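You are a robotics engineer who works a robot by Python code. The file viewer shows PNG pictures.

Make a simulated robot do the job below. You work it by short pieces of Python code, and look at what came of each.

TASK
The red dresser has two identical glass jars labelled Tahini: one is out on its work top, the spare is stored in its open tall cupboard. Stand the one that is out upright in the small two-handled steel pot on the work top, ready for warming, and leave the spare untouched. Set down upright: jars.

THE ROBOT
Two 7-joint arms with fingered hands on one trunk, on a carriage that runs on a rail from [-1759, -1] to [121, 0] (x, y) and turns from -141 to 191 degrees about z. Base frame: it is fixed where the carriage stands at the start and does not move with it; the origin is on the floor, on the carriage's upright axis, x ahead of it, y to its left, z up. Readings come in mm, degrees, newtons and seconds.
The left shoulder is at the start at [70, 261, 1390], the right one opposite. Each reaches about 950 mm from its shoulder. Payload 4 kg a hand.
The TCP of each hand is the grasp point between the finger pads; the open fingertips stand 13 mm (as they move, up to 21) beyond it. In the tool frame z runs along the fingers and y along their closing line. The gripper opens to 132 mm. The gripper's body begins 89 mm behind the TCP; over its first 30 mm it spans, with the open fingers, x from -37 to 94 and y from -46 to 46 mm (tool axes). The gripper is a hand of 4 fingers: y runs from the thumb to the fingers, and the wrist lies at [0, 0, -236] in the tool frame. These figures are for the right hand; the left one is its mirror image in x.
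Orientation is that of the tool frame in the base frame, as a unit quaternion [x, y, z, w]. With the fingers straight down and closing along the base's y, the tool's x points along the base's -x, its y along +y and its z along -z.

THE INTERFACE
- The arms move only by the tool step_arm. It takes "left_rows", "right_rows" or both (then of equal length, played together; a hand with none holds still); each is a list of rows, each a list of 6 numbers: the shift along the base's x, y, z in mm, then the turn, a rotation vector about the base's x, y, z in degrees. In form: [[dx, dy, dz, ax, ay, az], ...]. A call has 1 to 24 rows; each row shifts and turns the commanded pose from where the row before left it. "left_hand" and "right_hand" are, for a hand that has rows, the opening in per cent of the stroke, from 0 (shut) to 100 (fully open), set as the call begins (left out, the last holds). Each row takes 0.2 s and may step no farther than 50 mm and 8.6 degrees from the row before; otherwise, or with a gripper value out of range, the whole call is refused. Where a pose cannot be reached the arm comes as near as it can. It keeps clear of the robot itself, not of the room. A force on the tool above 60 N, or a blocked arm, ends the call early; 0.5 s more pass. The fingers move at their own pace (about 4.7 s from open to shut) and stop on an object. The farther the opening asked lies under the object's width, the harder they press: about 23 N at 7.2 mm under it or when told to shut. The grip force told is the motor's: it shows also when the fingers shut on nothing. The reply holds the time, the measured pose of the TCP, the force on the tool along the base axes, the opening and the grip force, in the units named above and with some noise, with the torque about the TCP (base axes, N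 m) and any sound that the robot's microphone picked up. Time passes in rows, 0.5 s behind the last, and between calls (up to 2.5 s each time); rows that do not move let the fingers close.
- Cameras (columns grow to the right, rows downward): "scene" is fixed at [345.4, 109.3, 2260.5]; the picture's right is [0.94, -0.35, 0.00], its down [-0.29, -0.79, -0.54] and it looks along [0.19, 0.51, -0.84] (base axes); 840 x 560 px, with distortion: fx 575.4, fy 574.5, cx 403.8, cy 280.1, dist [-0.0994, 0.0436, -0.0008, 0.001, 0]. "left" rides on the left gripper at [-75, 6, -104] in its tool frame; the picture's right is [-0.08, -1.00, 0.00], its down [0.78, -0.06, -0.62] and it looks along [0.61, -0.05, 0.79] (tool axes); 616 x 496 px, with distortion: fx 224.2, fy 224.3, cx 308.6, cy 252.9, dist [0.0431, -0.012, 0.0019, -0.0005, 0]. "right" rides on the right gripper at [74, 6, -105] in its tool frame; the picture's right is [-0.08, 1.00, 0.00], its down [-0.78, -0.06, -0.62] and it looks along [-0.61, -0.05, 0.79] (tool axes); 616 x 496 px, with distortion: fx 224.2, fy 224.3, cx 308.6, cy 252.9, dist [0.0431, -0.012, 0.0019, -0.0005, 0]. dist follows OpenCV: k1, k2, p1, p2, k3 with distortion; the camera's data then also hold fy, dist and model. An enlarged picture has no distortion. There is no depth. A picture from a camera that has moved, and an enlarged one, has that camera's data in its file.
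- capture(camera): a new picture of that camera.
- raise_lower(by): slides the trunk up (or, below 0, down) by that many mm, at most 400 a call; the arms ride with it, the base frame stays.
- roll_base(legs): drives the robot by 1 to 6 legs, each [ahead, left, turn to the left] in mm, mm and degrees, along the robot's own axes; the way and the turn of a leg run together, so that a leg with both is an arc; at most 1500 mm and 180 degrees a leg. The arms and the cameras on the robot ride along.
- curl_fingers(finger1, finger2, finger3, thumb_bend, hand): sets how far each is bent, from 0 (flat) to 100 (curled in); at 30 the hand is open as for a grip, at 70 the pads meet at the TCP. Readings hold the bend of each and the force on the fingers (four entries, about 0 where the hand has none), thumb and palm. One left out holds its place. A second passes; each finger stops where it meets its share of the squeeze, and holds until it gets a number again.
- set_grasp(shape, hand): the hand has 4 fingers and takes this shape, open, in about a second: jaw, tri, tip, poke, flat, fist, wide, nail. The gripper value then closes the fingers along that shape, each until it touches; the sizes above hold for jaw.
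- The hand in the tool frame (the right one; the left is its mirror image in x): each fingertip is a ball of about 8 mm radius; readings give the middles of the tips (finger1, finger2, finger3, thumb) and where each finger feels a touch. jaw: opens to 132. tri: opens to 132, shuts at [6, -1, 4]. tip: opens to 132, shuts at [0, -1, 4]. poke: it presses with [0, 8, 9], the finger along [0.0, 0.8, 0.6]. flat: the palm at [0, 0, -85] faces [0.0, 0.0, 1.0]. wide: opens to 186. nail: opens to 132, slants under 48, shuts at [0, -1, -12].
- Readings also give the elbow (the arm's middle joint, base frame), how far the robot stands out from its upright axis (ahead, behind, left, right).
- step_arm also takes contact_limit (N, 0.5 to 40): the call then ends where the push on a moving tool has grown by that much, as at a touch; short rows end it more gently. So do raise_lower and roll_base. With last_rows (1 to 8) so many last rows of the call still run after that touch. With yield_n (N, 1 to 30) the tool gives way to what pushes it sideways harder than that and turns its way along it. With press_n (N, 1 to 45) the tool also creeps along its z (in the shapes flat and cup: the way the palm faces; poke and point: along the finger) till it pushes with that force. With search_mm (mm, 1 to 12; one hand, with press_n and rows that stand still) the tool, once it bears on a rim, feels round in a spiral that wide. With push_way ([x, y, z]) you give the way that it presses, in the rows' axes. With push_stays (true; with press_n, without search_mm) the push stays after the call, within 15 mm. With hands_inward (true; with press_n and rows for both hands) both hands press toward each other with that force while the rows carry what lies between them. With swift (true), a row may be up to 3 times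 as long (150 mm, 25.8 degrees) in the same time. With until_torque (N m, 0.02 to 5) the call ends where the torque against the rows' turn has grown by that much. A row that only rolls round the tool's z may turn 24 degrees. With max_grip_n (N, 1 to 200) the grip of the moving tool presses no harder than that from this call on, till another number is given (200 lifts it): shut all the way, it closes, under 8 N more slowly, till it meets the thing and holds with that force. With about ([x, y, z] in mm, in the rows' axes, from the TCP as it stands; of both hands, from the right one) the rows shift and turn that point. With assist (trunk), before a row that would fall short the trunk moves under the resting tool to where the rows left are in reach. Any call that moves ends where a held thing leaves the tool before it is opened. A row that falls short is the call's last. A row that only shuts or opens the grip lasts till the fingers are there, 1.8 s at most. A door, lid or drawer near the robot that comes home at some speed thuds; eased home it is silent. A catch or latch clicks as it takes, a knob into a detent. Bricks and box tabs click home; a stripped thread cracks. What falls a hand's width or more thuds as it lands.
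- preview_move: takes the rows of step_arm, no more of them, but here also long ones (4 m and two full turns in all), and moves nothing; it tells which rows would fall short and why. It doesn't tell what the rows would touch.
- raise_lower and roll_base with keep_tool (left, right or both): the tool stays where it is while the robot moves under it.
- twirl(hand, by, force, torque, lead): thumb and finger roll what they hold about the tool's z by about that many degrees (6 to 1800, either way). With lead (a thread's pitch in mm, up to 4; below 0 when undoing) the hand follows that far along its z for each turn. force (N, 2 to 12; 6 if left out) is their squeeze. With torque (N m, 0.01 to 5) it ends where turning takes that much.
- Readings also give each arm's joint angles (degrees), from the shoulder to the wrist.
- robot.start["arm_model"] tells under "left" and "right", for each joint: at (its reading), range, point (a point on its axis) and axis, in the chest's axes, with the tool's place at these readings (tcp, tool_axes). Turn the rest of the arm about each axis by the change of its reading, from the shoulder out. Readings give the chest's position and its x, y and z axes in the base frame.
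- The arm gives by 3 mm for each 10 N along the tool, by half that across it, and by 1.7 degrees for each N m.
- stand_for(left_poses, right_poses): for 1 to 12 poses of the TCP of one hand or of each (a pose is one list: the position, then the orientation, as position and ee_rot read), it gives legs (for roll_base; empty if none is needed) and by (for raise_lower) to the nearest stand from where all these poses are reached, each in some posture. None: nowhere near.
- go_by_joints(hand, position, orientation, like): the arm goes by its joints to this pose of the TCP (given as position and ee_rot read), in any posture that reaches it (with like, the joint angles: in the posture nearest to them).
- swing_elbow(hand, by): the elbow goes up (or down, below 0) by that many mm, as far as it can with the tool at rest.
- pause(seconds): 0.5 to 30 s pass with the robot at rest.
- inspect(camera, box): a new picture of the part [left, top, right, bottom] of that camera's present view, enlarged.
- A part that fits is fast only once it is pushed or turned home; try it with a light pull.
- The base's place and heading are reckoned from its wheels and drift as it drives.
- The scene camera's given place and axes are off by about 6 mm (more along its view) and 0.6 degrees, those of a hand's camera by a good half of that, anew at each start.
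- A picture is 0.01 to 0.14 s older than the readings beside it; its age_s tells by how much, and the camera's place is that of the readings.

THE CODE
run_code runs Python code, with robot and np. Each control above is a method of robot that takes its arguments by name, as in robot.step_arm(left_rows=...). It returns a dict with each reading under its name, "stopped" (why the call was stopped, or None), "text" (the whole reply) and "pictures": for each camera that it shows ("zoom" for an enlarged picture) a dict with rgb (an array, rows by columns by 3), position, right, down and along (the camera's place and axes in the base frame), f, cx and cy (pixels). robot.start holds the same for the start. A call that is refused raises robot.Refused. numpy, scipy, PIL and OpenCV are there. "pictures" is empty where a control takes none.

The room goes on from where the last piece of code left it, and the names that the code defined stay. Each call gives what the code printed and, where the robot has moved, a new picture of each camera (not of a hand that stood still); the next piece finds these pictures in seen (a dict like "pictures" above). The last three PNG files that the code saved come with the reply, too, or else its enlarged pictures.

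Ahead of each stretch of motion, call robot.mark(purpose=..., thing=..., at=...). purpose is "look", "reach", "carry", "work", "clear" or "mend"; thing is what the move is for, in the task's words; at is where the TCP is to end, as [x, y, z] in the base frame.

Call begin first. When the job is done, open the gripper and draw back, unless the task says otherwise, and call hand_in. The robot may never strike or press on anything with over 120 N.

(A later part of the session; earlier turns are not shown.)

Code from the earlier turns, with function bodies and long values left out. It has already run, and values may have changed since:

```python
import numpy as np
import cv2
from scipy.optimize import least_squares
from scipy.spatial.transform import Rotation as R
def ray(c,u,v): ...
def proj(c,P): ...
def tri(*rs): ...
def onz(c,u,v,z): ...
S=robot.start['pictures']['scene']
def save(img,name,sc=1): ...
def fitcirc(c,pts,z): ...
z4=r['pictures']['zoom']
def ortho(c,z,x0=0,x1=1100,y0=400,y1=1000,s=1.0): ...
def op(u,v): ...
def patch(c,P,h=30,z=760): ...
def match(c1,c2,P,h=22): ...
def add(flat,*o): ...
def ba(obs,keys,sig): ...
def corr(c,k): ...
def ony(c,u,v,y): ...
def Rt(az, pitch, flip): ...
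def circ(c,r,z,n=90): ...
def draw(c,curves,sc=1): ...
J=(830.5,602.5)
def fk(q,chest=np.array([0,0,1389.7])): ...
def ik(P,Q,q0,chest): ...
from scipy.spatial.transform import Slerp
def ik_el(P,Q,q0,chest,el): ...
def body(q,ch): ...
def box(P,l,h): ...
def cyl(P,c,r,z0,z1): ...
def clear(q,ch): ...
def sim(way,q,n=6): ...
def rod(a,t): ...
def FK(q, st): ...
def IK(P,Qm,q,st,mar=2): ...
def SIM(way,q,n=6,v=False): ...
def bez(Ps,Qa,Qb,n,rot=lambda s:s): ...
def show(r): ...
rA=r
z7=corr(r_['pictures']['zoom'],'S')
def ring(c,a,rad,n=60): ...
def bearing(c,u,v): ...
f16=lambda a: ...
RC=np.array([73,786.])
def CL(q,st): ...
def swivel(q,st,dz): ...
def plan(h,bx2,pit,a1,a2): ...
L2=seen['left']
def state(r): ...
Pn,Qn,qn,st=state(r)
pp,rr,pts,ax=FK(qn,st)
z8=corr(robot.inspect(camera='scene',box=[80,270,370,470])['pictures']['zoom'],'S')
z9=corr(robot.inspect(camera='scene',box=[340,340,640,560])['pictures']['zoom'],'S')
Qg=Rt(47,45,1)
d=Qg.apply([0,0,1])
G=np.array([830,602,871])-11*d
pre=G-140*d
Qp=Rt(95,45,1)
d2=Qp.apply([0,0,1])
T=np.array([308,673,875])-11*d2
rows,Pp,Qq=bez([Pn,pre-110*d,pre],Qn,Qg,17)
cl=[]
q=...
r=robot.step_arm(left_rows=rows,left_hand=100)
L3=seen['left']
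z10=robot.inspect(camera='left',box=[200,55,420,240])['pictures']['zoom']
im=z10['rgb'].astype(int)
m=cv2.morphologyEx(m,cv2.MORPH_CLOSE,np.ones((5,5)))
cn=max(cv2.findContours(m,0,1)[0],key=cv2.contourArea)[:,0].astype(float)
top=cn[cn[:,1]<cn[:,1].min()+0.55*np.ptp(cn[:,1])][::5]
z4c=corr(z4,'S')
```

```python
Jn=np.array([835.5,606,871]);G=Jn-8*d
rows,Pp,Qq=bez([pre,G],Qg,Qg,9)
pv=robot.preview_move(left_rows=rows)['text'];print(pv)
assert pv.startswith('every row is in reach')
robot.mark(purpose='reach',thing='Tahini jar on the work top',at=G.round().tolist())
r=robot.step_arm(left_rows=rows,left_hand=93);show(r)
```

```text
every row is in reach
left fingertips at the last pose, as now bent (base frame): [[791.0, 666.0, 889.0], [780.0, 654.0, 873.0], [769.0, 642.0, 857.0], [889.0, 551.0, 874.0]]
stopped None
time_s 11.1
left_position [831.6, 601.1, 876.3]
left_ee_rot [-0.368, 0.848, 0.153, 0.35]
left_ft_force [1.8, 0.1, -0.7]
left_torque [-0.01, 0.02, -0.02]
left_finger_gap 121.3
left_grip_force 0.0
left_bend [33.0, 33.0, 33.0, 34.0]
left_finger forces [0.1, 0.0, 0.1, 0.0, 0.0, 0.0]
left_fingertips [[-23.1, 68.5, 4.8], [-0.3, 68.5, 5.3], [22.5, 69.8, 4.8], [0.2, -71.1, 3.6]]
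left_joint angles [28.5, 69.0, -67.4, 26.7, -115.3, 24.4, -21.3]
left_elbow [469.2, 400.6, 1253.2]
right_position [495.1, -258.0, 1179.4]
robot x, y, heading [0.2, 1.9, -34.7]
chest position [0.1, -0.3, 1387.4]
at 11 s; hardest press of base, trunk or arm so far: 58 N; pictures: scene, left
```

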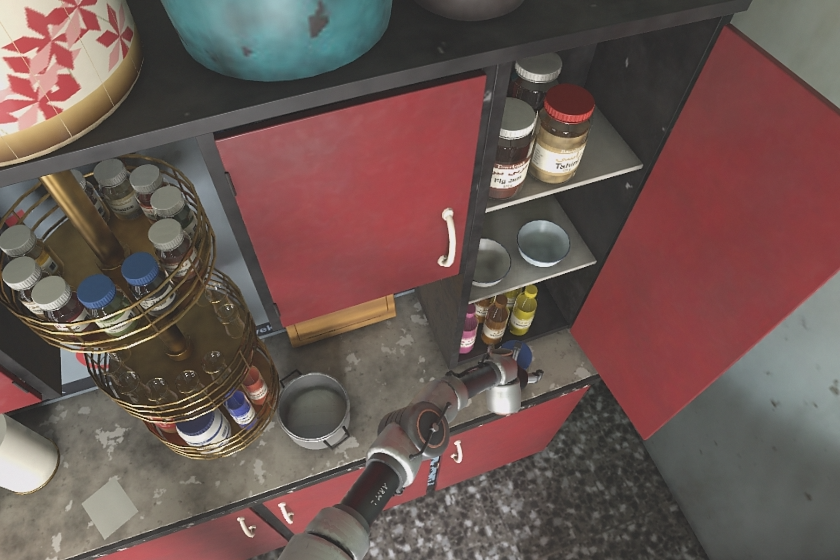

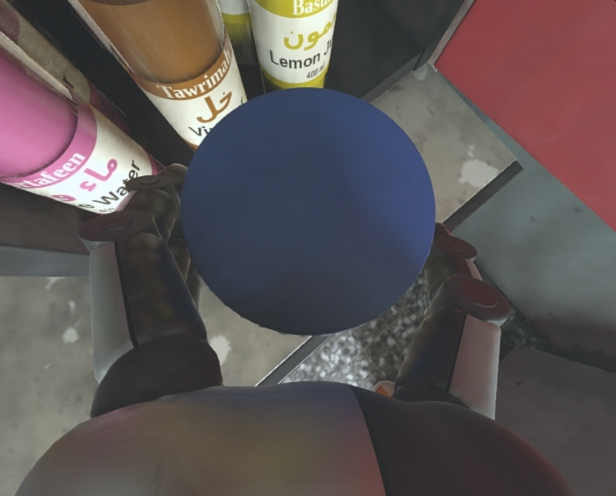

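```python
L4=seen['left']
lid4=[(181,210),(190,165),(215,126),(255,97),(305,87),(360,97),(400,127),(427,170),(436,220),(424,268),(390,310),(350,330),(305,335),(260,324),(220,299),(192,258)]
for z in (925,928,931,934):print(z,fitcirc(L4,lid4,z),fitcirc(z10,top,z))
Pn,Qn,qn,st=state(r);tips=Pn+Qn.apply(np.array(r['left_fingertips']));print(tips.round(1),(tips[1]+tips[3])/2)
c=fitcirc(L4,lid4,930)[0];off=c[:2]-((tips[1]+tips[3])/2)[:2];print(off)
if np.linalg.norm(off)<5.5:
    r=robot.step_arm(left_rows=[[0]*6],left_hand=0);print(r['text'])
```

```text
925 (array([835.8, 606.9,  45.6]), np.float64(0.6)) (array([839.8, 610.3,  43.8]), np.float64(0.7))
928 (array([834.9, 606.2,  43.8]), np.float64(0.6)) (array([838.2, 608.7,  43.1]), np.float64(0.7))
931 (array([834.1, 605.6,  42.1]), np.float64(0.5)) (array([836.5, 607.1,  42.4]), np.float64(0.7))
934 (array([833.2, 604.9,  40.3]), np.float64(0.5)) (array([834.9, 605.5,  41.6]), np.float64(0.6))
[[795.  662.3 889.3]
 [784.2 650.7 872.9]
 [772.  639.6 857.1]
 [885.2 554.3 873.5]] [834.71387948 602.538662   873.18086451]
[-0.31387948  3.261338  ]
time_s: 13.8
left_position: [831.5, 601.2, 876.5]
left_ee_rot: [-0.367, 0.848, 0.152, 0.35]
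left_ft_force: [-0.7, 0.7, 0.5]
left_mean force: [-0.41, 0.79, 0.02]
left_torque: [-0.04, 0.0, -0.06]
left_finger_gap: 94.3
left_grip_force: 22.6
left_shape: jaw
left_bend: [42.0, 40.0, 41.0, 43.0]
left_finger forces: [7.5, 6.9, 7.0, 0.0, 20.0, 0.0]
left_fingertips: [[-22.6, 54.1, 5.0], [0.6, 58.6, 6.3], [22.8, 56.6, 6.3], [-0.2, -53.2, 4.1]]
left_touch: [[-22.1, 48.6, 4.2], [-0.4, 52.4, 5.3], [22.2, 51.4, 6.9], [0.5, -46.8, 4.2]]
left_joint angles: [28.4, 69.1, -67.4, 26.8, -115.3, 24.4, -21.2]
left_elbow: [468.2, 403.8, 1252.1]
right_position: [495.0, -257.9, 1179.4]
right_ee_rot: [0.298, 0.955, 0.0, 0.0]
right_ft_force: [-0.5, -0.9, 0.7]
right_mean force: [-0.15, -0.02, 0.02]
right_torque: [0.0, 0.0, -0.02]
right_finger_gap: 132.3
right_grip_force: 0.1
right_shape: jaw
right_bend: [30.0, 30.0, 30.0, 30.0]
right_finger forces: [0.0, 0.0, 0.1, 0.0, 0.0, 0.0]
right_fingertips: [[23.0, 74.2, 5.7], [0.3, 73.6, 4.7], [-22.9, 74.1, 4.7], [0.0, -75.6, 4.6]]
right_joint angles: [78.7, 1.4, -72.4, 91.1, 78.5, -107.1, -3.9]
right_elbow: [222.2, -445.8, 1323.5]
left joints allow a turn about the tool's z of: [150.0, -190.0]
trunk travel left (down, up): [-865.0, 75.0]
robot x, y, heading: [0.2, 1.9, -34.7]
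stands out: [594.0, 1687.0, 1008.0, 1223.0]
chest position: [-0.1, -0.2, 1387.4]
chest axes: [[0.8216, -0.57, 0.0001], [0.57, 0.8216, 0.0], [-0.0001, 0.0001, 1.0]]
hardest press of base, trunk or arm so far: 58 N
stops so far: 1
at 14 s; hardest press of base, trunk or arm so far: 58 N; pictures: scene, left
```

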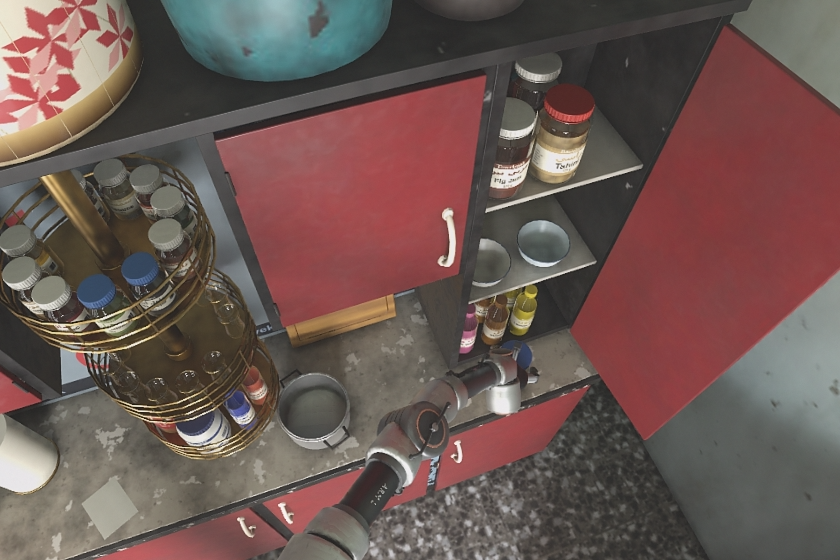

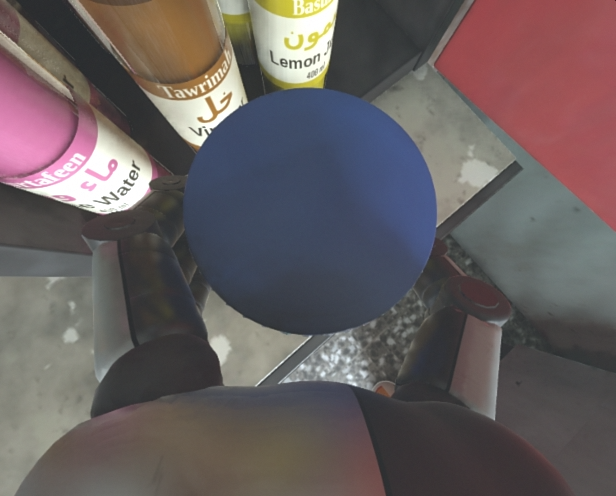

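```python
L5=seen['left']
def lidfit(c,Pt,Qt):
    # lid circle in the tool frame
    im=cv2.GaussianBlur(c['rgb'],(0,0),1).astype(int);m=((im[...,2]-im[...,0]>14)&(im[...,2]-im[...,1]>8)).astype('uint8');m[350:]=0
    m=cv2.morphologyEx(m,cv2.MORPH_OPEN,np.ones((5,5)))
    cn=max(cv2.findContours(m,0,1)[0],key=cv2.contourArea)[:,0].astype(float)
    return cn[:,0].min(),cn[:,0].max(),cn[:,1].min()
print(lidfit(L5,0,0))
Qp=Rt(95,45,1);d2=Qp.apply([0,0,1])
jt=np.array([0,2.2,7.0]) # jar axis at grip height, tool frame
T=np.array([312,675,876])-Qp.apply(jt)
robot.mark(purpose='carry',thing='Tahini jar into the steel pot',at=T.round().tolist())
U=G+[-3,0,35]
rows,Pp,Qq=bez([G,G+[0,0,20],U],Qg,Qg,5)
r=robot.step_arm(left_rows=rows);show(r);print(r['left_touch'])
print(lidfit(robot.capture(camera='left')['pictures']['left'],0,0))
```

```text
(np.float64(183.0), np.float64(436.0), np.float64(88.0))
stopped None
time_s 15.8
left_position [827.0, 600.8, 911.3]
left_ee_rot [-0.37, 0.848, 0.153, 0.349]
left_ft_force [0.4, -0.8, -11.8]
left_torque [-0.04, -0.01, -0.01]
left_finger_gap 92.5
left_grip_force 23.4
left_bend [43.0, 40.0, 41.0, 43.0]
left_finger forces [5.7, 6.9, 6.2, 0.1, 18.6, 0.0]
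left_fingertips [[-22.5, 52.4, 5.3], [0.1, 56.5, 6.8], [22.8, 56.0, 5.6], [-0.2, -53.2, 4.1]]
left_joint angles [29.1, 77.0, -68.9, 39.7, -120.7, 28.9, -12.2]
left_elbow [465.8, 431.5, 1294.2]
right_position [497.2, -257.2, 1178.8]
robot x, y, heading [0.2, 1.9, -34.7]
chest position [2.1, 1.9, 1388.0]
[[-21.4, 47.0, 5.9], [0.0, 51.8, 4.9], [22.1, 49.9, 5.6], [0.1, -45.8, 3.9]]
(np.float64(199.0), np.float64(415.0), np.float64(131.0))
at 16 s; hardest press of base, trunk or arm so far: 58 N; pictures: scene, left
```

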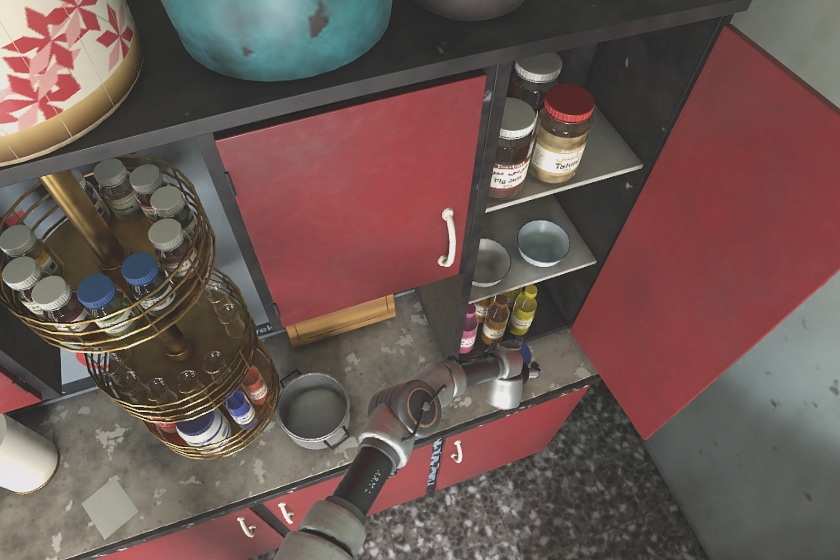

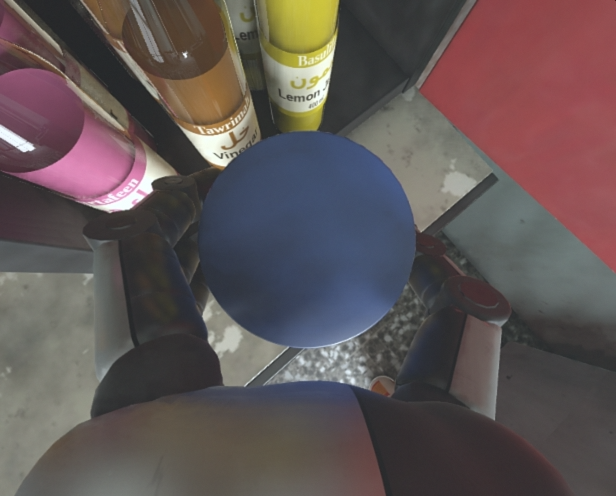

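```python
def lid3d(c,guess,rad=42.6,name=None):
    im=cv2.GaussianBlur(c['rgb'],(0,0),1).astype(float);b=im[...,2]-im[...,0]
    m=((b>12)&(im[...,2]-im[...,1]>7)).astype('uint8')
    m=cv2.morphologyEx(m,cv2.MORPH_OPEN,np.ones((7,7)))
    n,lab=cv2.connectedComponents(m);u,v=proj(c,np.array(guess,float))[0]
    cn=max(cv2.findContours((lab==lab[int(v),int(u)]).astype('uint8'),0,1)[0],key=cv2.contourArea)[::4,0].astype(float)
    D=np.array([ray(c,*x)[1] for x in cn]);o=c['position']
    def f(p):
        nn=np.array([p[3],p[4],1.]);t=((p[:3]-o)@nn)/(D@nn);return np.linalg.norm(o+D*t[:,None]-p[:3],axis=1)-rad
    out=[]
    for a in ((0,0),(.2,.2),(-.2,-.2),(.2,-.2),(-.2,.2)):
        s=least_squares(f,[*guess,*a],loss='cauchy',f_scale=0.3);out.append((round(s.cost,2),*s.x[:3].round(1),*np.degrees(np.arctan(s.x[3:])).round(1)))
    return sorted(set(tuple(float(v) for v in x) for x in out))
print('before',lid3d(L5,[834,605,930]))
print('after',lid3d(seen['left'],[825,600,950]))
z12=robot.inspect(camera='left',box=[130,100,490,390])['pictures']['zoom']
print('now',lid3d(z12,[825,600,950]))
z13=robot.inspect(camera='scene',box=[450,310,570,420])['pictures']['zoom']
robot.inspect(camera='right',box=[380,0,616,200]);
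```

```text
before [(12.22, 835.2, 606.2, 929.9, 0.7, 0.4)]
after [(2.64, 824.9, 598.7, 951.9, -2.8, -7.7)]
now [(2.94, 824.0, 599.6, 951.9, -4.9, -5.6)]
at 16 s; hardest press of base, trunk or arm so far: 58 N; pictures: 057_zoom.png, 058_zoom.png, 059_zoom.png
```

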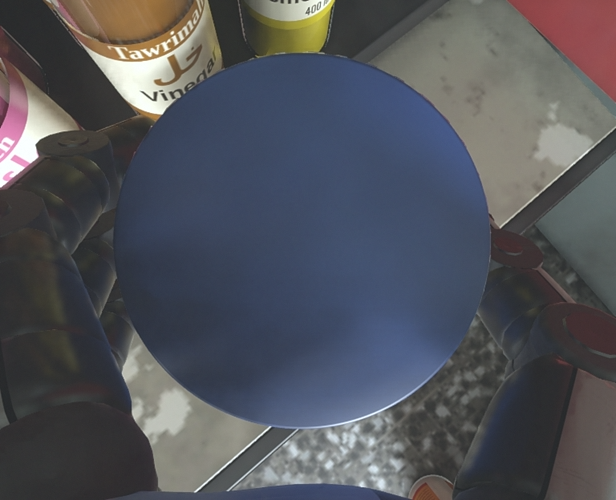

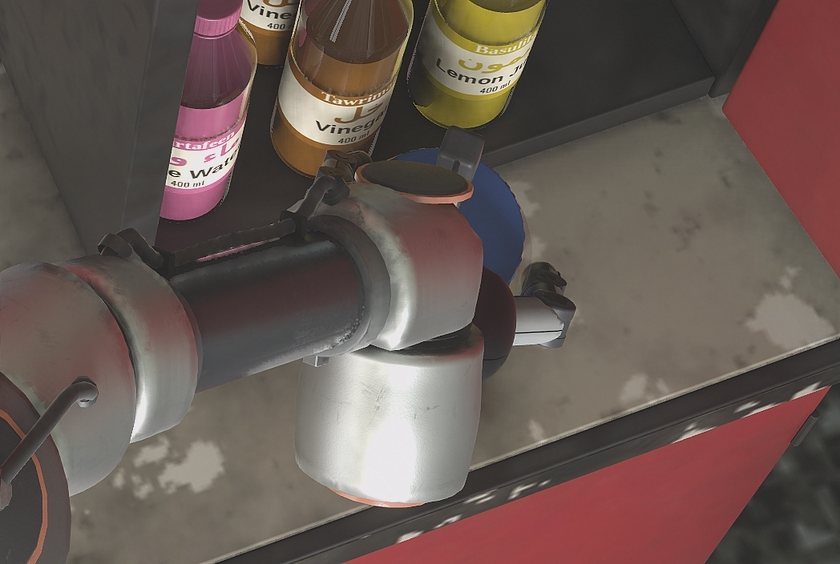

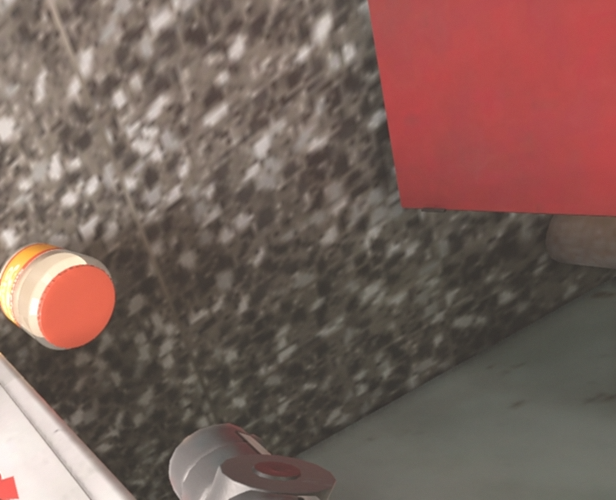

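```python
for i in range(2):
    r=robot.pause(seconds=1.0)
    c=robot.capture(camera='left')['pictures']['left']
    f=lid3d(c,[825,600,950]);print(r['time_s'],r['left_position'],r['left_mean force'],r['left_torque'],r['left_finger_gap'],r['left_finger forces'],f,lidfit(c,0,0))
    if f[0][3]<950:break
print(r['text'])
```

```text
16.8 [827.3, 600.6, 911.0] [0.12, 0.0, -11.1] [-0.08, 0.04, -0.01] 92.5 [5.9, 6.9, 6.5, 0.1, 18.6, 0.0] [(3.33, 825.6, 598.6, 951.7, -1.6, -7.8)] (np.float64(199.0), np.float64(415.0), np.float64(131.0))
17.8 [827.2, 600.5, 911.0] [0.05, -0.05, -11.02] [-0.12, 0.03, 0.0] 92.5 [5.9, 6.8, 6.4, 0.0, 18.7, 0.1] [(2.92, 825.6, 598.7, 951.8, -1.6, -7.3)] (np.float64(199.0), np.float64(415.0), np.float64(131.0))
time_s: 17.8
left_position: [827.2, 600.5, 911.0]
left_ee_rot: [-0.368, 0.848, 0.152, 0.35]
left_ft_force: [0.4, -0.8, -10.4]
left_mean force: [0.05, -0.05, -11.02]
left_torque: [-0.12, 0.03, 0.0]
left_finger_gap: 92.5
left_grip_force: 22.5
left_shape: jaw
left_bend: [43.0, 40.0, 41.0, 43.0]
left_finger forces: [5.9, 6.8, 6.4, 0.0, 18.7, 0.1]
left_fingertips: [[-22.5, 52.4, 5.3], [0.1, 56.5, 6.8], [22.8, 56.0, 5.6], [-0.2, -53.2, 4.1]]
left_touch: [[-20.8, 47.3, 4.6], [0.4, 51.5, 5.5], [21.8, 50.3, 5.7], [0.5, -45.4, 3.5]]
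left_joint angles: [29.1, 76.9, -68.9, 39.7, -120.7, 28.9, -12.3]
left_elbow: [465.8, 431.5, 1294.2]
right_position: [497.3, -257.2, 1178.7]
right_ee_rot: [0.298, 0.955, -0.001, 0.0]
right_ft_force: [0.1, -0.7, -0.3]
right_mean force: [-0.21, -0.13, 0.06]
right_torque: [0.0, 0.01, 0.03]
right_finger_gap: 132.3
right_grip_force: 0.0
right_shape: jaw
right_bend: [30.0, 30.0, 30.0, 30.0]
right_finger forces: [0.0, 0.1, 0.0, 0.0, 0.0, 0.0]
right_fingertips: [[23.0, 74.2, 5.7], [0.3, 73.6, 4.7], [-22.9, 74.1, 4.7], [0.0, -75.6, 4.6]]
right_joint angles: [78.7, 1.4, -72.4, 91.1, 78.5, -107.1, -3.9]
right_elbow: [222.2, -445.8, 1323.5]
trunk travel left (down, up): [-865.0, 75.0]
robot x, y, heading: [0.2, 1.9, -34.7]
stands out: [595.0, 1687.0, 1006.0, 1223.0]
chest position: [2.2, 2.0, 1388.0]
chest axes: [[0.8216, -0.57, -0.0006], [0.57, 0.8216, -0.0018], [0.0015, 0.0011, 1.0]]
hardest press of base, trunk or arm so far: 58 N
stops so far: 1
at 18 s; hardest press of base, trunk or arm so far: 58 N; pictures: scene
```

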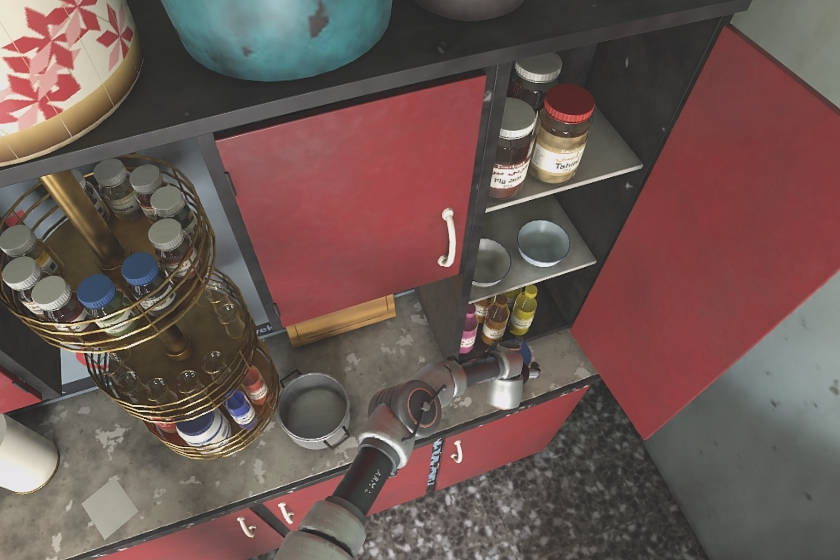

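```python
def injar(r,c=None):
    c=c or robot.capture(camera='left')['pictures']['left']
    P,Q,_,_=state(r);f=lid3d(c,P+Q.apply([-27,0,-31]))[0]
    print('t',r['time_s'],'tcp',P,'lid',f,'in tool',Q.inv().apply(np.array(f[1:4])-P).round(1),lidfit(c,0,0),'F',r['left_ft_force'],r['left_torque'],r['left_finger_gap'],r['left_finger forces'],r['stopped'])
    return Q.inv().apply(np.array(f[1:4])-P),f
l0,_=injar(r)
U2=np.array([735,594,U[2]+14]);Q2=Rt(55,47,1)
rows,Pp,Qq=bez([U,U2],Qg,Q2,8)
for i,w in enumerate(rows): w[2]=[5,6,3,0,0,0,0,0][i]
robot.mark(purpose='carry',thing='Tahini jar into the steel pot',at=T.round().tolist())
r=robot.step_arm(left_rows=rows);l1,_=injar(r);print(r['left_joint angles'],r['left_elbow'],r['left_fingertips'],r['left_touch'])
```

```text
t 17.8 tcp [827.2 600.5 911. ] lid (2.86, 825.6, 598.6, 951.8, -1.7, -7.5) in tool [-27.   -0.1 -30.7] (np.float64(198.0), np.float64(415.0), np.float64(131.0)) F [0.4, -0.8, -10.4] [-0.12, 0.03, 0.0] 92.5 [5.9, 6.8, 6.4, 0.0, 18.7, 0.1] None
t 20.1 tcp [734.7 594.7 924.8] lid (3.98, 735.1, 592.9, 963.5, 0.6, -4.2) in tool [-25.5  -1.4 -29.2] (np.float64(198.0), np.float64(415.0), np.float64(131.0)) F [1.1, -1.0, -11.1] [-0.06, 0.04, 0.0] 92.2 [5.9, 6.7, 6.5, 0.0, 18.8, 0.0] None
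[23.6, 89.5, -72.4, 66.9, -131.2, 39.4, 17.6] [434.0, 467.8, 1363.3] [[-22.5, 52.4, 5.3], [0.1, 56.5, 6.8], [22.8, 56.0, 5.6], [-0.2, -53.2, 4.1]] [[-21.6, 46.6, 4.5], [0.1, 51.8, 4.9], [22.2, 50.3, 5.7], [0.5, -45.9, 3.4]]
at 20 s; hardest press of base, trunk or arm so far: 58 N; pictures: scene, left
```

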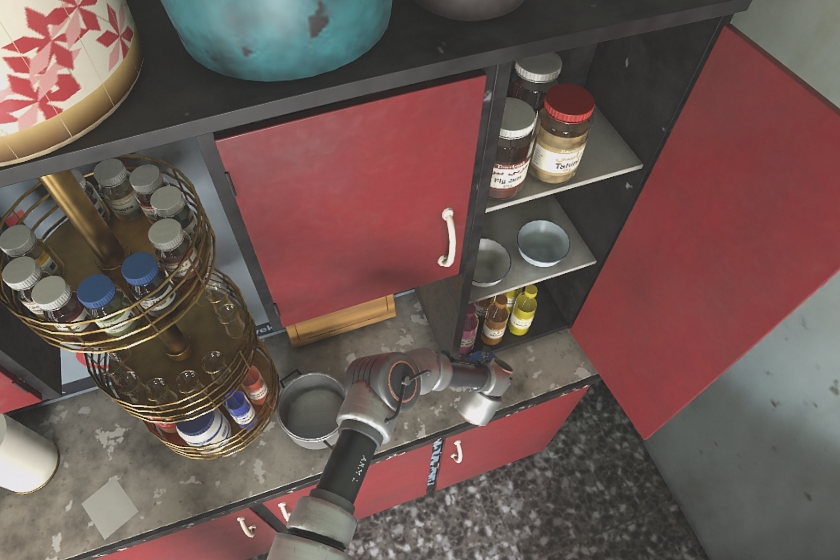

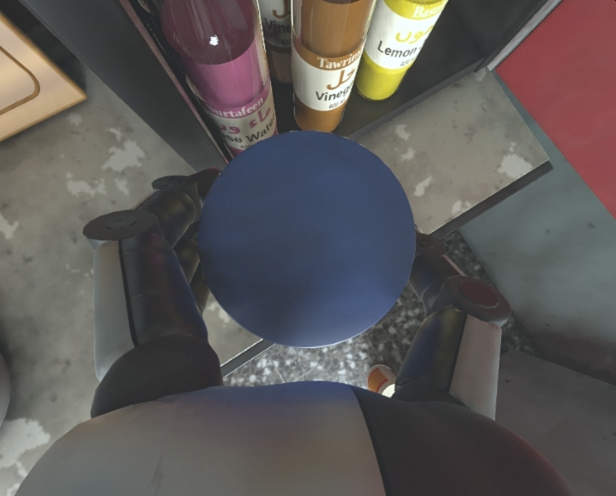

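```python
axb=np.array([-0.05,-0.11,1]);axb/=np.linalg.norm(axb)
rv=np.cross(axb,[0,0,1]);Qup=R.from_rotvec(rv)*Qg
axt=Qg.inv().apply(axb)
Qy=lambda az:R.from_euler('z',az-47,degrees=True)*Qup
U3=np.array([490,648,1010.]);Q3=Qy(86)
rows,Pp,Qq=bez([U2,[600,595,965],U3],Q2,Q3,24)
Pn,Qn,q,st=state(r);cl=[]
for P_,Q_ in zip(Pp,Qq):
    q,e=IK(P_,Q_.as_matrix(),q,st);cl.append(CL(q,st))
print(cl,q.round())
SIM([(U3,Q3,st),([312,672,1010],Qy(97),st),([312,672,890],Qy(97),st),([320,590,1000],Qy(97),st)],q,v=True)
pv=robot.preview_move(left_rows=rows)['text'];assert pv.startswith('every row is in reach') and min(cl)>65
r=robot.step_arm(left_rows=rows);l1,_=injar(r);print(r['left_joint angles'],r['left_elbow'])
```

```text
[97, 98, 98, 98, 99, 101, 103, 105, 106, 107, 107, 105, 104, 103, 102, 100, 99, 97, 96, 95, 93, 92, 91, 90, 90] [  19.  115.  -90.   99. -123.   40.   54.]
[ 312  672 1010] [2.0, 1388.0, np.float64(-34.751685387329665)] [  26.  120. -113.  112. -143.   37.   82.] 0.0 elb [ 334.  498. 1528.] [89, 87, 85, 83, 80, 77]
[312 672 890] [2.0, 1388.0, np.float64(-34.751685387329665)] [  35.   98. -128.   99. -151.   39.   99.] 0.0 elb [ 393.  499. 1402.] [74, 72, 72, 73, 76, 78]
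[ 320  590 1000] [2.0, 1388.0, np.float64(-34.751685387329665)] [  32.  119. -110.  123. -143.   53.   83.] 0.0 elb [ 327.  506. 1513.] [81, 82, 84, 88, 91, 93]
t 25.8 tcp [ 490.   646.  1009.5] lid (14.58, 489.7, 646.8, 1049.0, 0.7, 0.0) in tool [-25.1  -1.2 -30.5] (np.float64(203.0), np.float64(415.0), np.float64(132.0)) F [-0.2, -0.4, -10.9] [-0.05, 0.0, 0.02] 92.2 [6.2, 6.8, 6.3, 0.0, 18.4, 0.1] None
[23.8, 115.7, -91.8, 99.6, -123.0, 41.9, 51.5] [360.6, 491.5, 1507.6]
at 26 s; hardest press of base, trunk or arm so far: 58 N; pictures: scene, left
```

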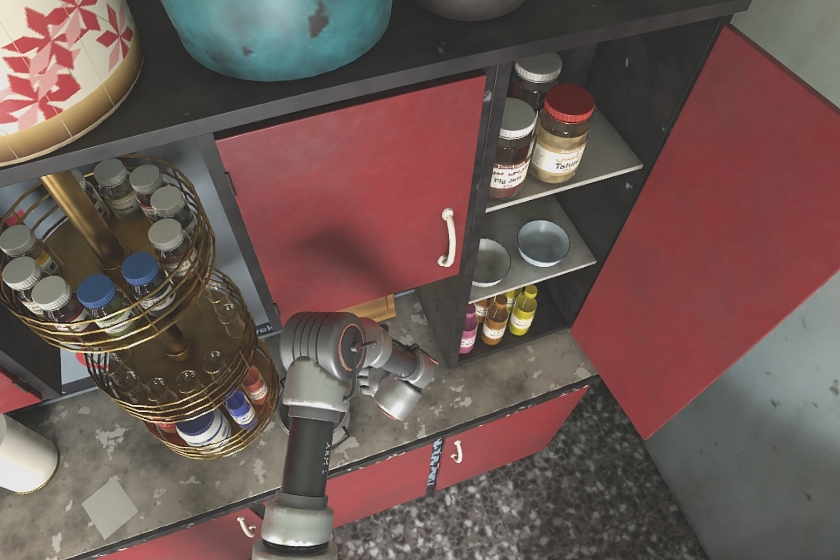

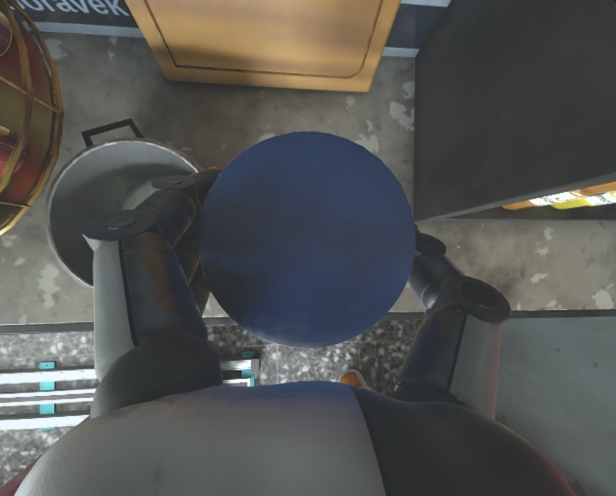

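```python
z14=robot.inspect(camera='left',box=[0,40,240,320])['pictures']['zoom']
save(draw(z14,[(circ((311,676),93,857),(0,255,0)),(circ(RC,168,930,200),(0,255,255)),(circ(RC,168,850,200),(255,0,255))],2),'a.png')
L6=seen['left']
pot6=[(200,165),(178,146),(140,137),(100,144),(68,165),(50,195),(47,225),(57,260),(80,285)]
for z in (850,857,864):print(z,fitcirc(L6,pot6,z))
for P in ([126.7,589.8,760],[696.3,585.4,760],[610,818,760],[679.2,621.9,760]):
    Q,mm=match(z4c,L6,np.array(P,float));print(P,(Q-P).round(1),round(mm,2))
print(onz(L6,167,80,760))
```

```text
850 (array([305.5, 681.6,  97.9]), np.float64(1.8))
857 (array([309.7, 680.6,  95.5]), np.float64(1.8))
864 (array([314. , 679.7,  93.1]), np.float64(1.7))
[126.7, 589.8, 760] [-0.5 10.   0. ] 0.96
[696.3, 585.4, 760] [-21.5  -5.5   0. ] 0.39
[610, 818, 760] [15. 16.  0.] 0.56
[679.2, 621.9, 760] [-22. -17.   0.] 0.49
[293.15906534 913.57777881 760.        ]
at 26 s; hardest press of base, trunk or arm so far: 58 N; pictures: a.png
```

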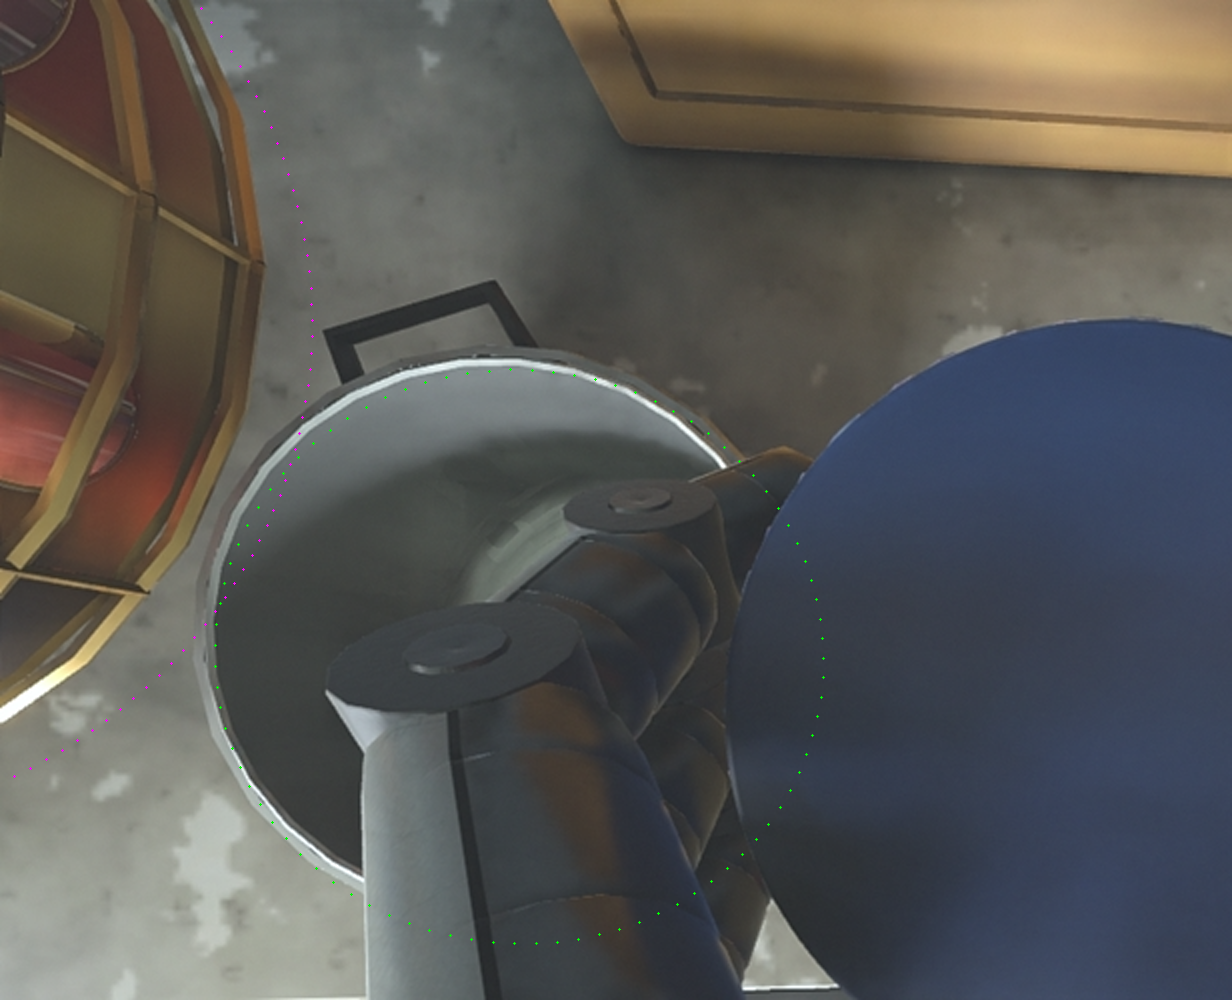

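```python
Q4=Qy(97);U4=np.array([312,676,913.])
n=24;i=np.arange(n+1);ss=lambda t:(lambda t:3*t*t-2*t**3)(np.clip(t,0,1))
sh=ss(i/13);P=U3+np.outer(sh,U4-U3);P[:,2]=1010+7*ss(i/4)+(913-1017)*ss((i-11)/13)
Q=Slerp([0,1],R.concatenate([Q3,Q4]))(sh)
rows=np.array([[*(P[k+1]-P[k]),*(Q[k+1]*Q[k].inv()).as_rotvec(degrees=True)] for k in range(n)]).tolist()
Pn,Qn,q,st=state(r);cl=[]
for P_,Q_ in zip(P,Q):
    q,e=IK(P_,Q_.as_matrix(),q,st);cl.append(CL(q,st))
print(cl,q.round())
pv=robot.preview_move(left_rows=rows+[[0,0,-25,0,0,0]] if len(rows)<24 else rows)['text'];print(pv);assert pv.startswith('every row is in reach') and min(cl)>60
robot.mark(purpose='carry',thing='Tahini jar into the steel pot',at=[312,676,895])
r=robot.step_arm(left_rows=rows);l1,_=injar(r);print(r['left_joint angles'],r['left_elbow'])
```

```text
[85, 85, 84, 84, 83, 82, 81, 79, 77, 75, 73, 72, 71, 69, 68, 67, 65, 65, 64, 64, 65, 66, 67, 68, 69] [  41.  105. -130.  101. -148.   39.   91.]
every row is in reach
left fingertips at the last pose, as now bent (base frame): [[258.0, 689.0, 921.0], [255.0, 671.0, 906.0], [259.0, 654.0, 892.0], [365.0, 684.0, 912.0]]
t 30.9 tcp [312.9 675.6 911.9] lid (25.54, 311.8, 676.6, 951.6, 1.4, -0.0) in tool [-25.6  -0.5 -30.4] (np.float64(204.0), np.float64(414.0), np.float64(131.0)) F [-0.3, 0.3, -10.2] [-0.04, -0.02, -0.01] 92.1 [6.4, 6.7, 6.4, 0.0, 18.3, 0.0] None
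[41.1, 105.1, -129.8, 101.1, -147.8, 39.5, 90.2] [363.6, 514.9, 1430.3]
at 31 s; hardest press of base, trunk or arm so far: 58 N; pictures: scene, left
```

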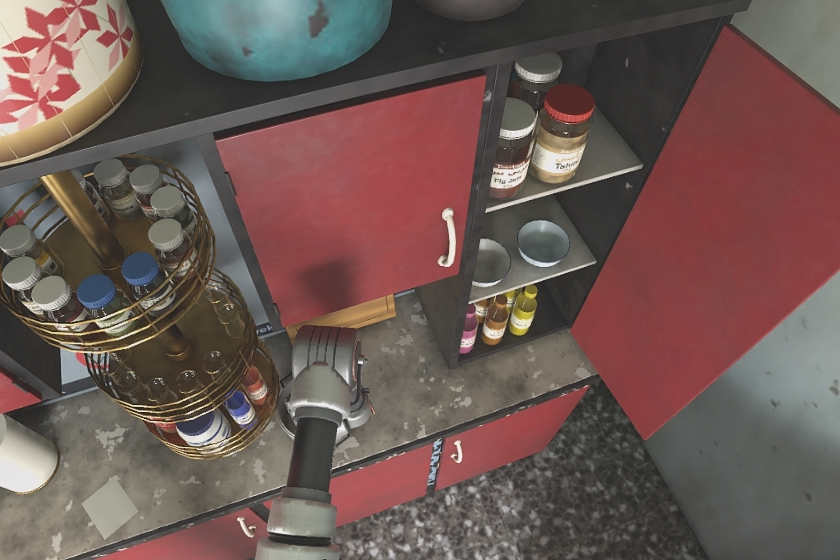

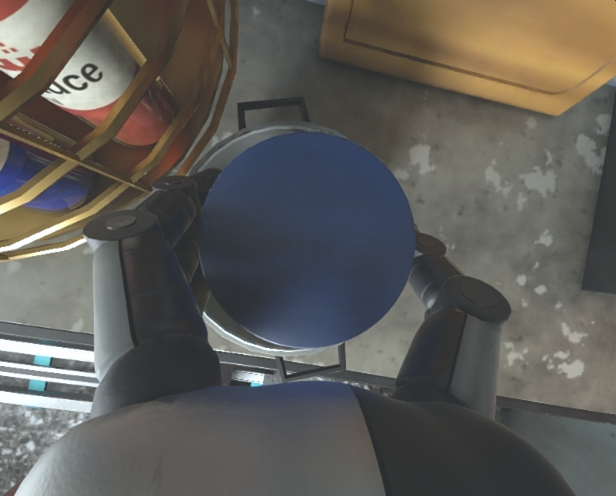

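```python
r=robot.step_arm(left_rows=[[0,0,-3,0,0,0]]*4+[[0,0,-1.5,0,0,0]]*11,contact_limit=7);l1,_=injar(r);print(r['text'])
```

```text
t 33.5 tcp [312.1 674.2 896.8] lid (18.34, 310.7, 675.0, 936.4, 2.2, 0.3) in tool [-25.4  -0.  -30.5] (np.float64(203.0), np.float64(415.0), np.float64(130.0)) F [-1.3, 1.5, -7.6] [-0.05, 0.05, -0.01] 92.0 [6.2, 7.0, 6.7, 0.1, 18.8, 0.0] stopped in row 11 (left hand): the force on the tool changed by as much as was asked; the commanded pose now lies on the row's line, as far along as the tool got
time_s: 33.5
left_position: [312.1, 674.2, 896.8]
left_ee_rot: [0.712, -0.62, -0.236, -0.229]
left_ft_force: [-1.3, 1.5, -7.6]
left_torque: [-0.05, 0.05, -0.01]
left_finger_gap: 92.0
left_grip_force: 23.2
left_shape: jaw
left_bend: [43.0, 40.0, 41.0, 43.0]
left_finger forces: [6.2, 7.0, 6.7, 0.1, 18.8, 0.0]
left_fingertips: [[-22.5, 52.4, 5.3], [0.1, 56.5, 6.8], [22.8, 56.0, 5.6], [-0.2, -53.2, 4.1]]
left_touch: [[-21.6, 47.0, 4.2], [-0.3, 52.4, 4.6], [21.4, 49.9, 6.0], [0.6, -46.0, 4.1]]
left_joint angles: [32.6, 99.7, -125.5, 99.4, -149.6, 38.1, 97.5]
left_elbow: [388.7, 501.3, 1408.5]
right_position: [496.5, -258.4, 1177.9]
right_ee_rot: [0.298, 0.954, -0.001, 0.0]
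right_ft_force: [-0.2, -0.2, -0.5]
right_torque: [0.02, 0.01, -0.01]
right_finger_gap: 132.3
right_grip_force: 0.1
right_shape: jaw
right_bend: [30.0, 30.0, 30.0, 30.0]
right_finger forces: [0.0, 0.1, 0.0, 0.0, 0.1, 0.0]
right_fingertips: [[23.0, 74.2, 5.7], [0.3, 73.6, 4.7], [-22.9, 74.1, 4.7], [0.0, -75.6, 4.6]]
right_joint angles: [78.6, 1.4, -72.5, 91.0, 78.4, -107.1, -3.9]
right_elbow: [222.2, -445.8, 1323.5]
left joints allow a turn about the tool's z of: [280.0, -140.0]
trunk travel left (down, up): [-863.0, 77.0]
robot x, y, heading: [0.2, 1.9, -34.7]
stands out: [594.0, 1687.0, 785.0, 1223.0]
chest position: [1.1, 0.4, 1388.0]
chest axes: [[0.8216, -0.57, 0.0001], [0.57, 0.8216, -0.001], [0.0005, 0.0009, 1.0]]
hardest press of base, trunk or arm so far: 58 N
stops so far: 1
stopped in row 11 (left hand): the force on the tool changed by as much as was asked; the commanded pose now lies on the row's line, as far along as the tool got
at 34 s; hardest press of base, trunk or arm so far: 58 N; pictures: scene, left
```

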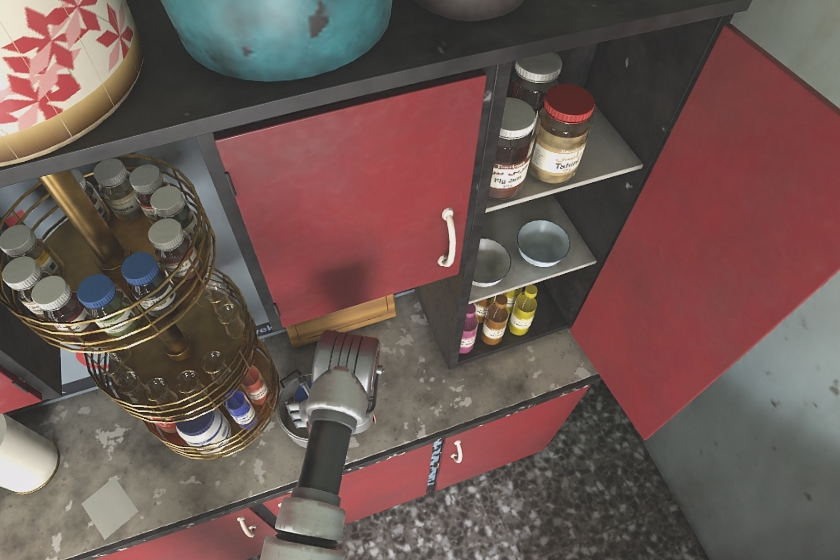

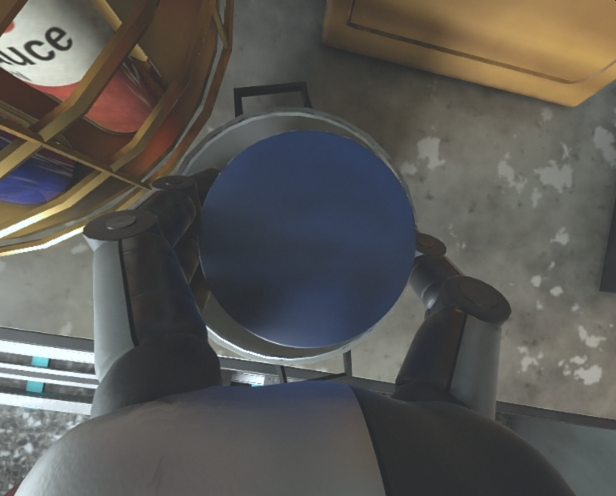

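```python
r=robot.step_arm(left_rows=[[0,0,-1,0,0,0]]*2);l1,_=injar(r)
Pn,Qn,q,st=state(r)
E=np.array([325,570,1045.])
if r['left_ft_force'][2]>-5:
    robot.mark(purpose='clear',thing='Tahini jar in the steel pot',at=E.tolist())
    r=robot.step_arm(left_rows=[[0]*6],left_hand=87);l1,_=injar(r);print(r['left_fingertips'],r['left_elbow'])
```

```text
t 34.2 tcp [311.6 673.9 896.7] lid (18.44, 310.0, 675.2, 937.9, 2.5, 0.6) in tool [-26.8  -0.  -31.4] (np.float64(204.0), np.float64(415.0), np.float64(129.0)) F [-0.4, 0.7, -4.7] [-0.04, -0.01, 0.02] 92.0 [6.3, 6.8, 6.4, 0.0, 19.2, 0.1] None
t 37.6 tcp [311.1 672.1 897.5] lid (5.36, 306.4, 679.2, 931.5, -10.7, -19.5) in tool [-27.2   2.5 -22. ] (np.float64(207.0), np.float64(413.0), np.float64(108.0)) F [0.3, -0.2, 0.6] [-0.01, 0.02, -0.01] 116.3 [0.0, 0.0, 0.0, 0.0, 0.1, 0.1] None
[[-23.1, 65.2, 6.3], [0.4, 65.6, 6.5], [23.0, 64.8, 6.1], [0.1, -68.4, 3.8]] [387.2, 500.1, 1408.2]
at 38 s; hardest press of base, trunk or arm so far: 58 N; pictures: scene, left
```

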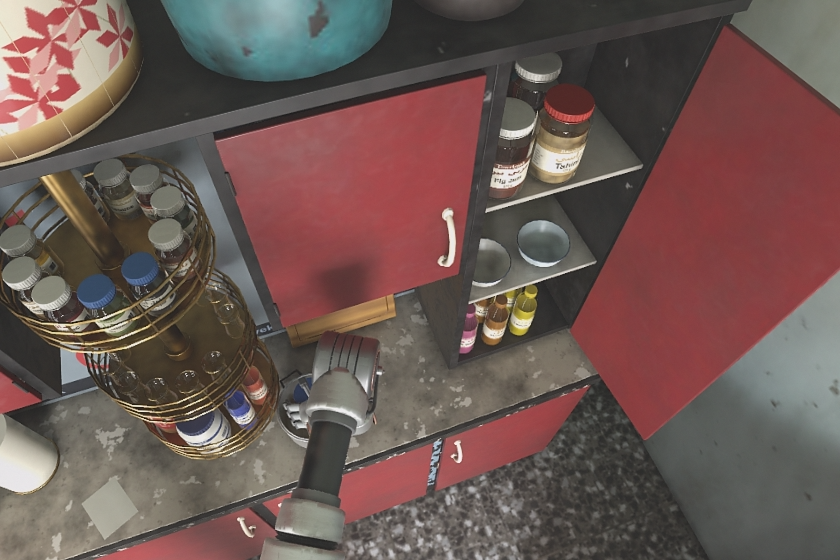

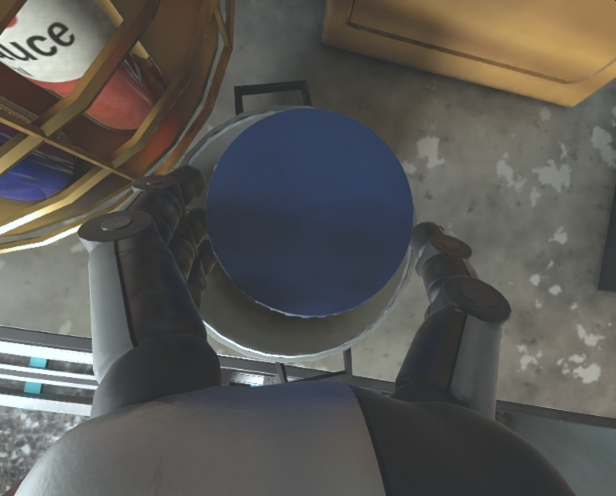

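```python
Pn,Qn,q,st=state(r);dz=Qn.apply([0,0,1])
E=Pn-175*dz+[25,0,0]
rows,Pp,Qq=bez([Pn,Pn-110*dz,Pn-130*dz,E],Qn,Qn,11)
cl=[]
for P_,Q_ in zip(Pp,Qq):
    q,e=IK(P_,Q_.as_matrix(),q,st);cl.append(CL(q,st))
print(E,cl,q.round())
pv=robot.preview_move(left_rows=rows)['text'];print(pv);assert pv.startswith('every row is in reach') and min(cl)>60
robot.mark(purpose='clear',thing='Tahini jar in the steel pot',at=E.round().tolist())
r=robot.step_arm(left_rows=rows);show(r)
zf=robot.inspect(camera='left',box=[170,30,450,290])['pictures']['zoom']
print(lid3d(zf,[308,682,932]))
robot.inspect(camera='scene',box=[240,340,400,470])
Sf=robot.capture(camera='scene')['pictures']['scene']
save(np.clip(np.abs(S['rgb'].astype(int)-Sf['rgb'])*3,0,255).astype('uint8'),'diff.png');save(zf['rgb'],'zf.png',1.5)
```

```text
[ 344.53559049  563.53220025 1034.49223946] [77, 80, 81, 82, 84, 88, 93, 95, 97, 100, 101, 102] [  29.  123. -100.  127. -135.   56.   78.]
every row is in reach
left fingertips at the last pose, as now bent (base frame): [[278.0, 579.0, 1038.0], [281.0, 562.0, 1023.0], [284.0, 544.0, 1009.0], [413.0, 577.0, 1030.0]]
stopped None
time_s 40.2
left_position [345.7, 567.7, 1030.7]
left_ee_rot [0.712, -0.62, -0.235, -0.231]
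left_ft_force [0.1, 1.2, 0.6]
left_torque [-0.03, -0.03, 0.0]
left_finger_gap 116.3
left_grip_force 0.2
left_bend [36.0, 35.0, 35.0, 35.0]
left_finger forces [0.0, 0.1, 0.1, 0.0, 0.1, 0.0]
left_fingertips [[-23.1, 65.2, 6.3], [0.4, 65.6, 6.5], [23.0, 64.8, 6.1], [0.1, -68.4, 3.8]]
left_joint angles [28.1, 122.5, -99.9, 126.3, -134.7, 55.8, 78.0]
left_elbow [322.8, 495.7, 1538.3]
right_position [495.0, -259.1, 1178.3]
robot x, y, heading [0.2, 1.9, -34.7]
chest position [-0.7, -0.6, 1388.6]
[(3.6, 311.7, 678.5, 932.7, 13.6, -46.7), (3.72, 310.8, 682.2, 935.0, 1.6, -9.1)]
at 40 s; hardest press of base, trunk or arm so far: 58 N; pictures: scene, left, diff.png, zf.png
```

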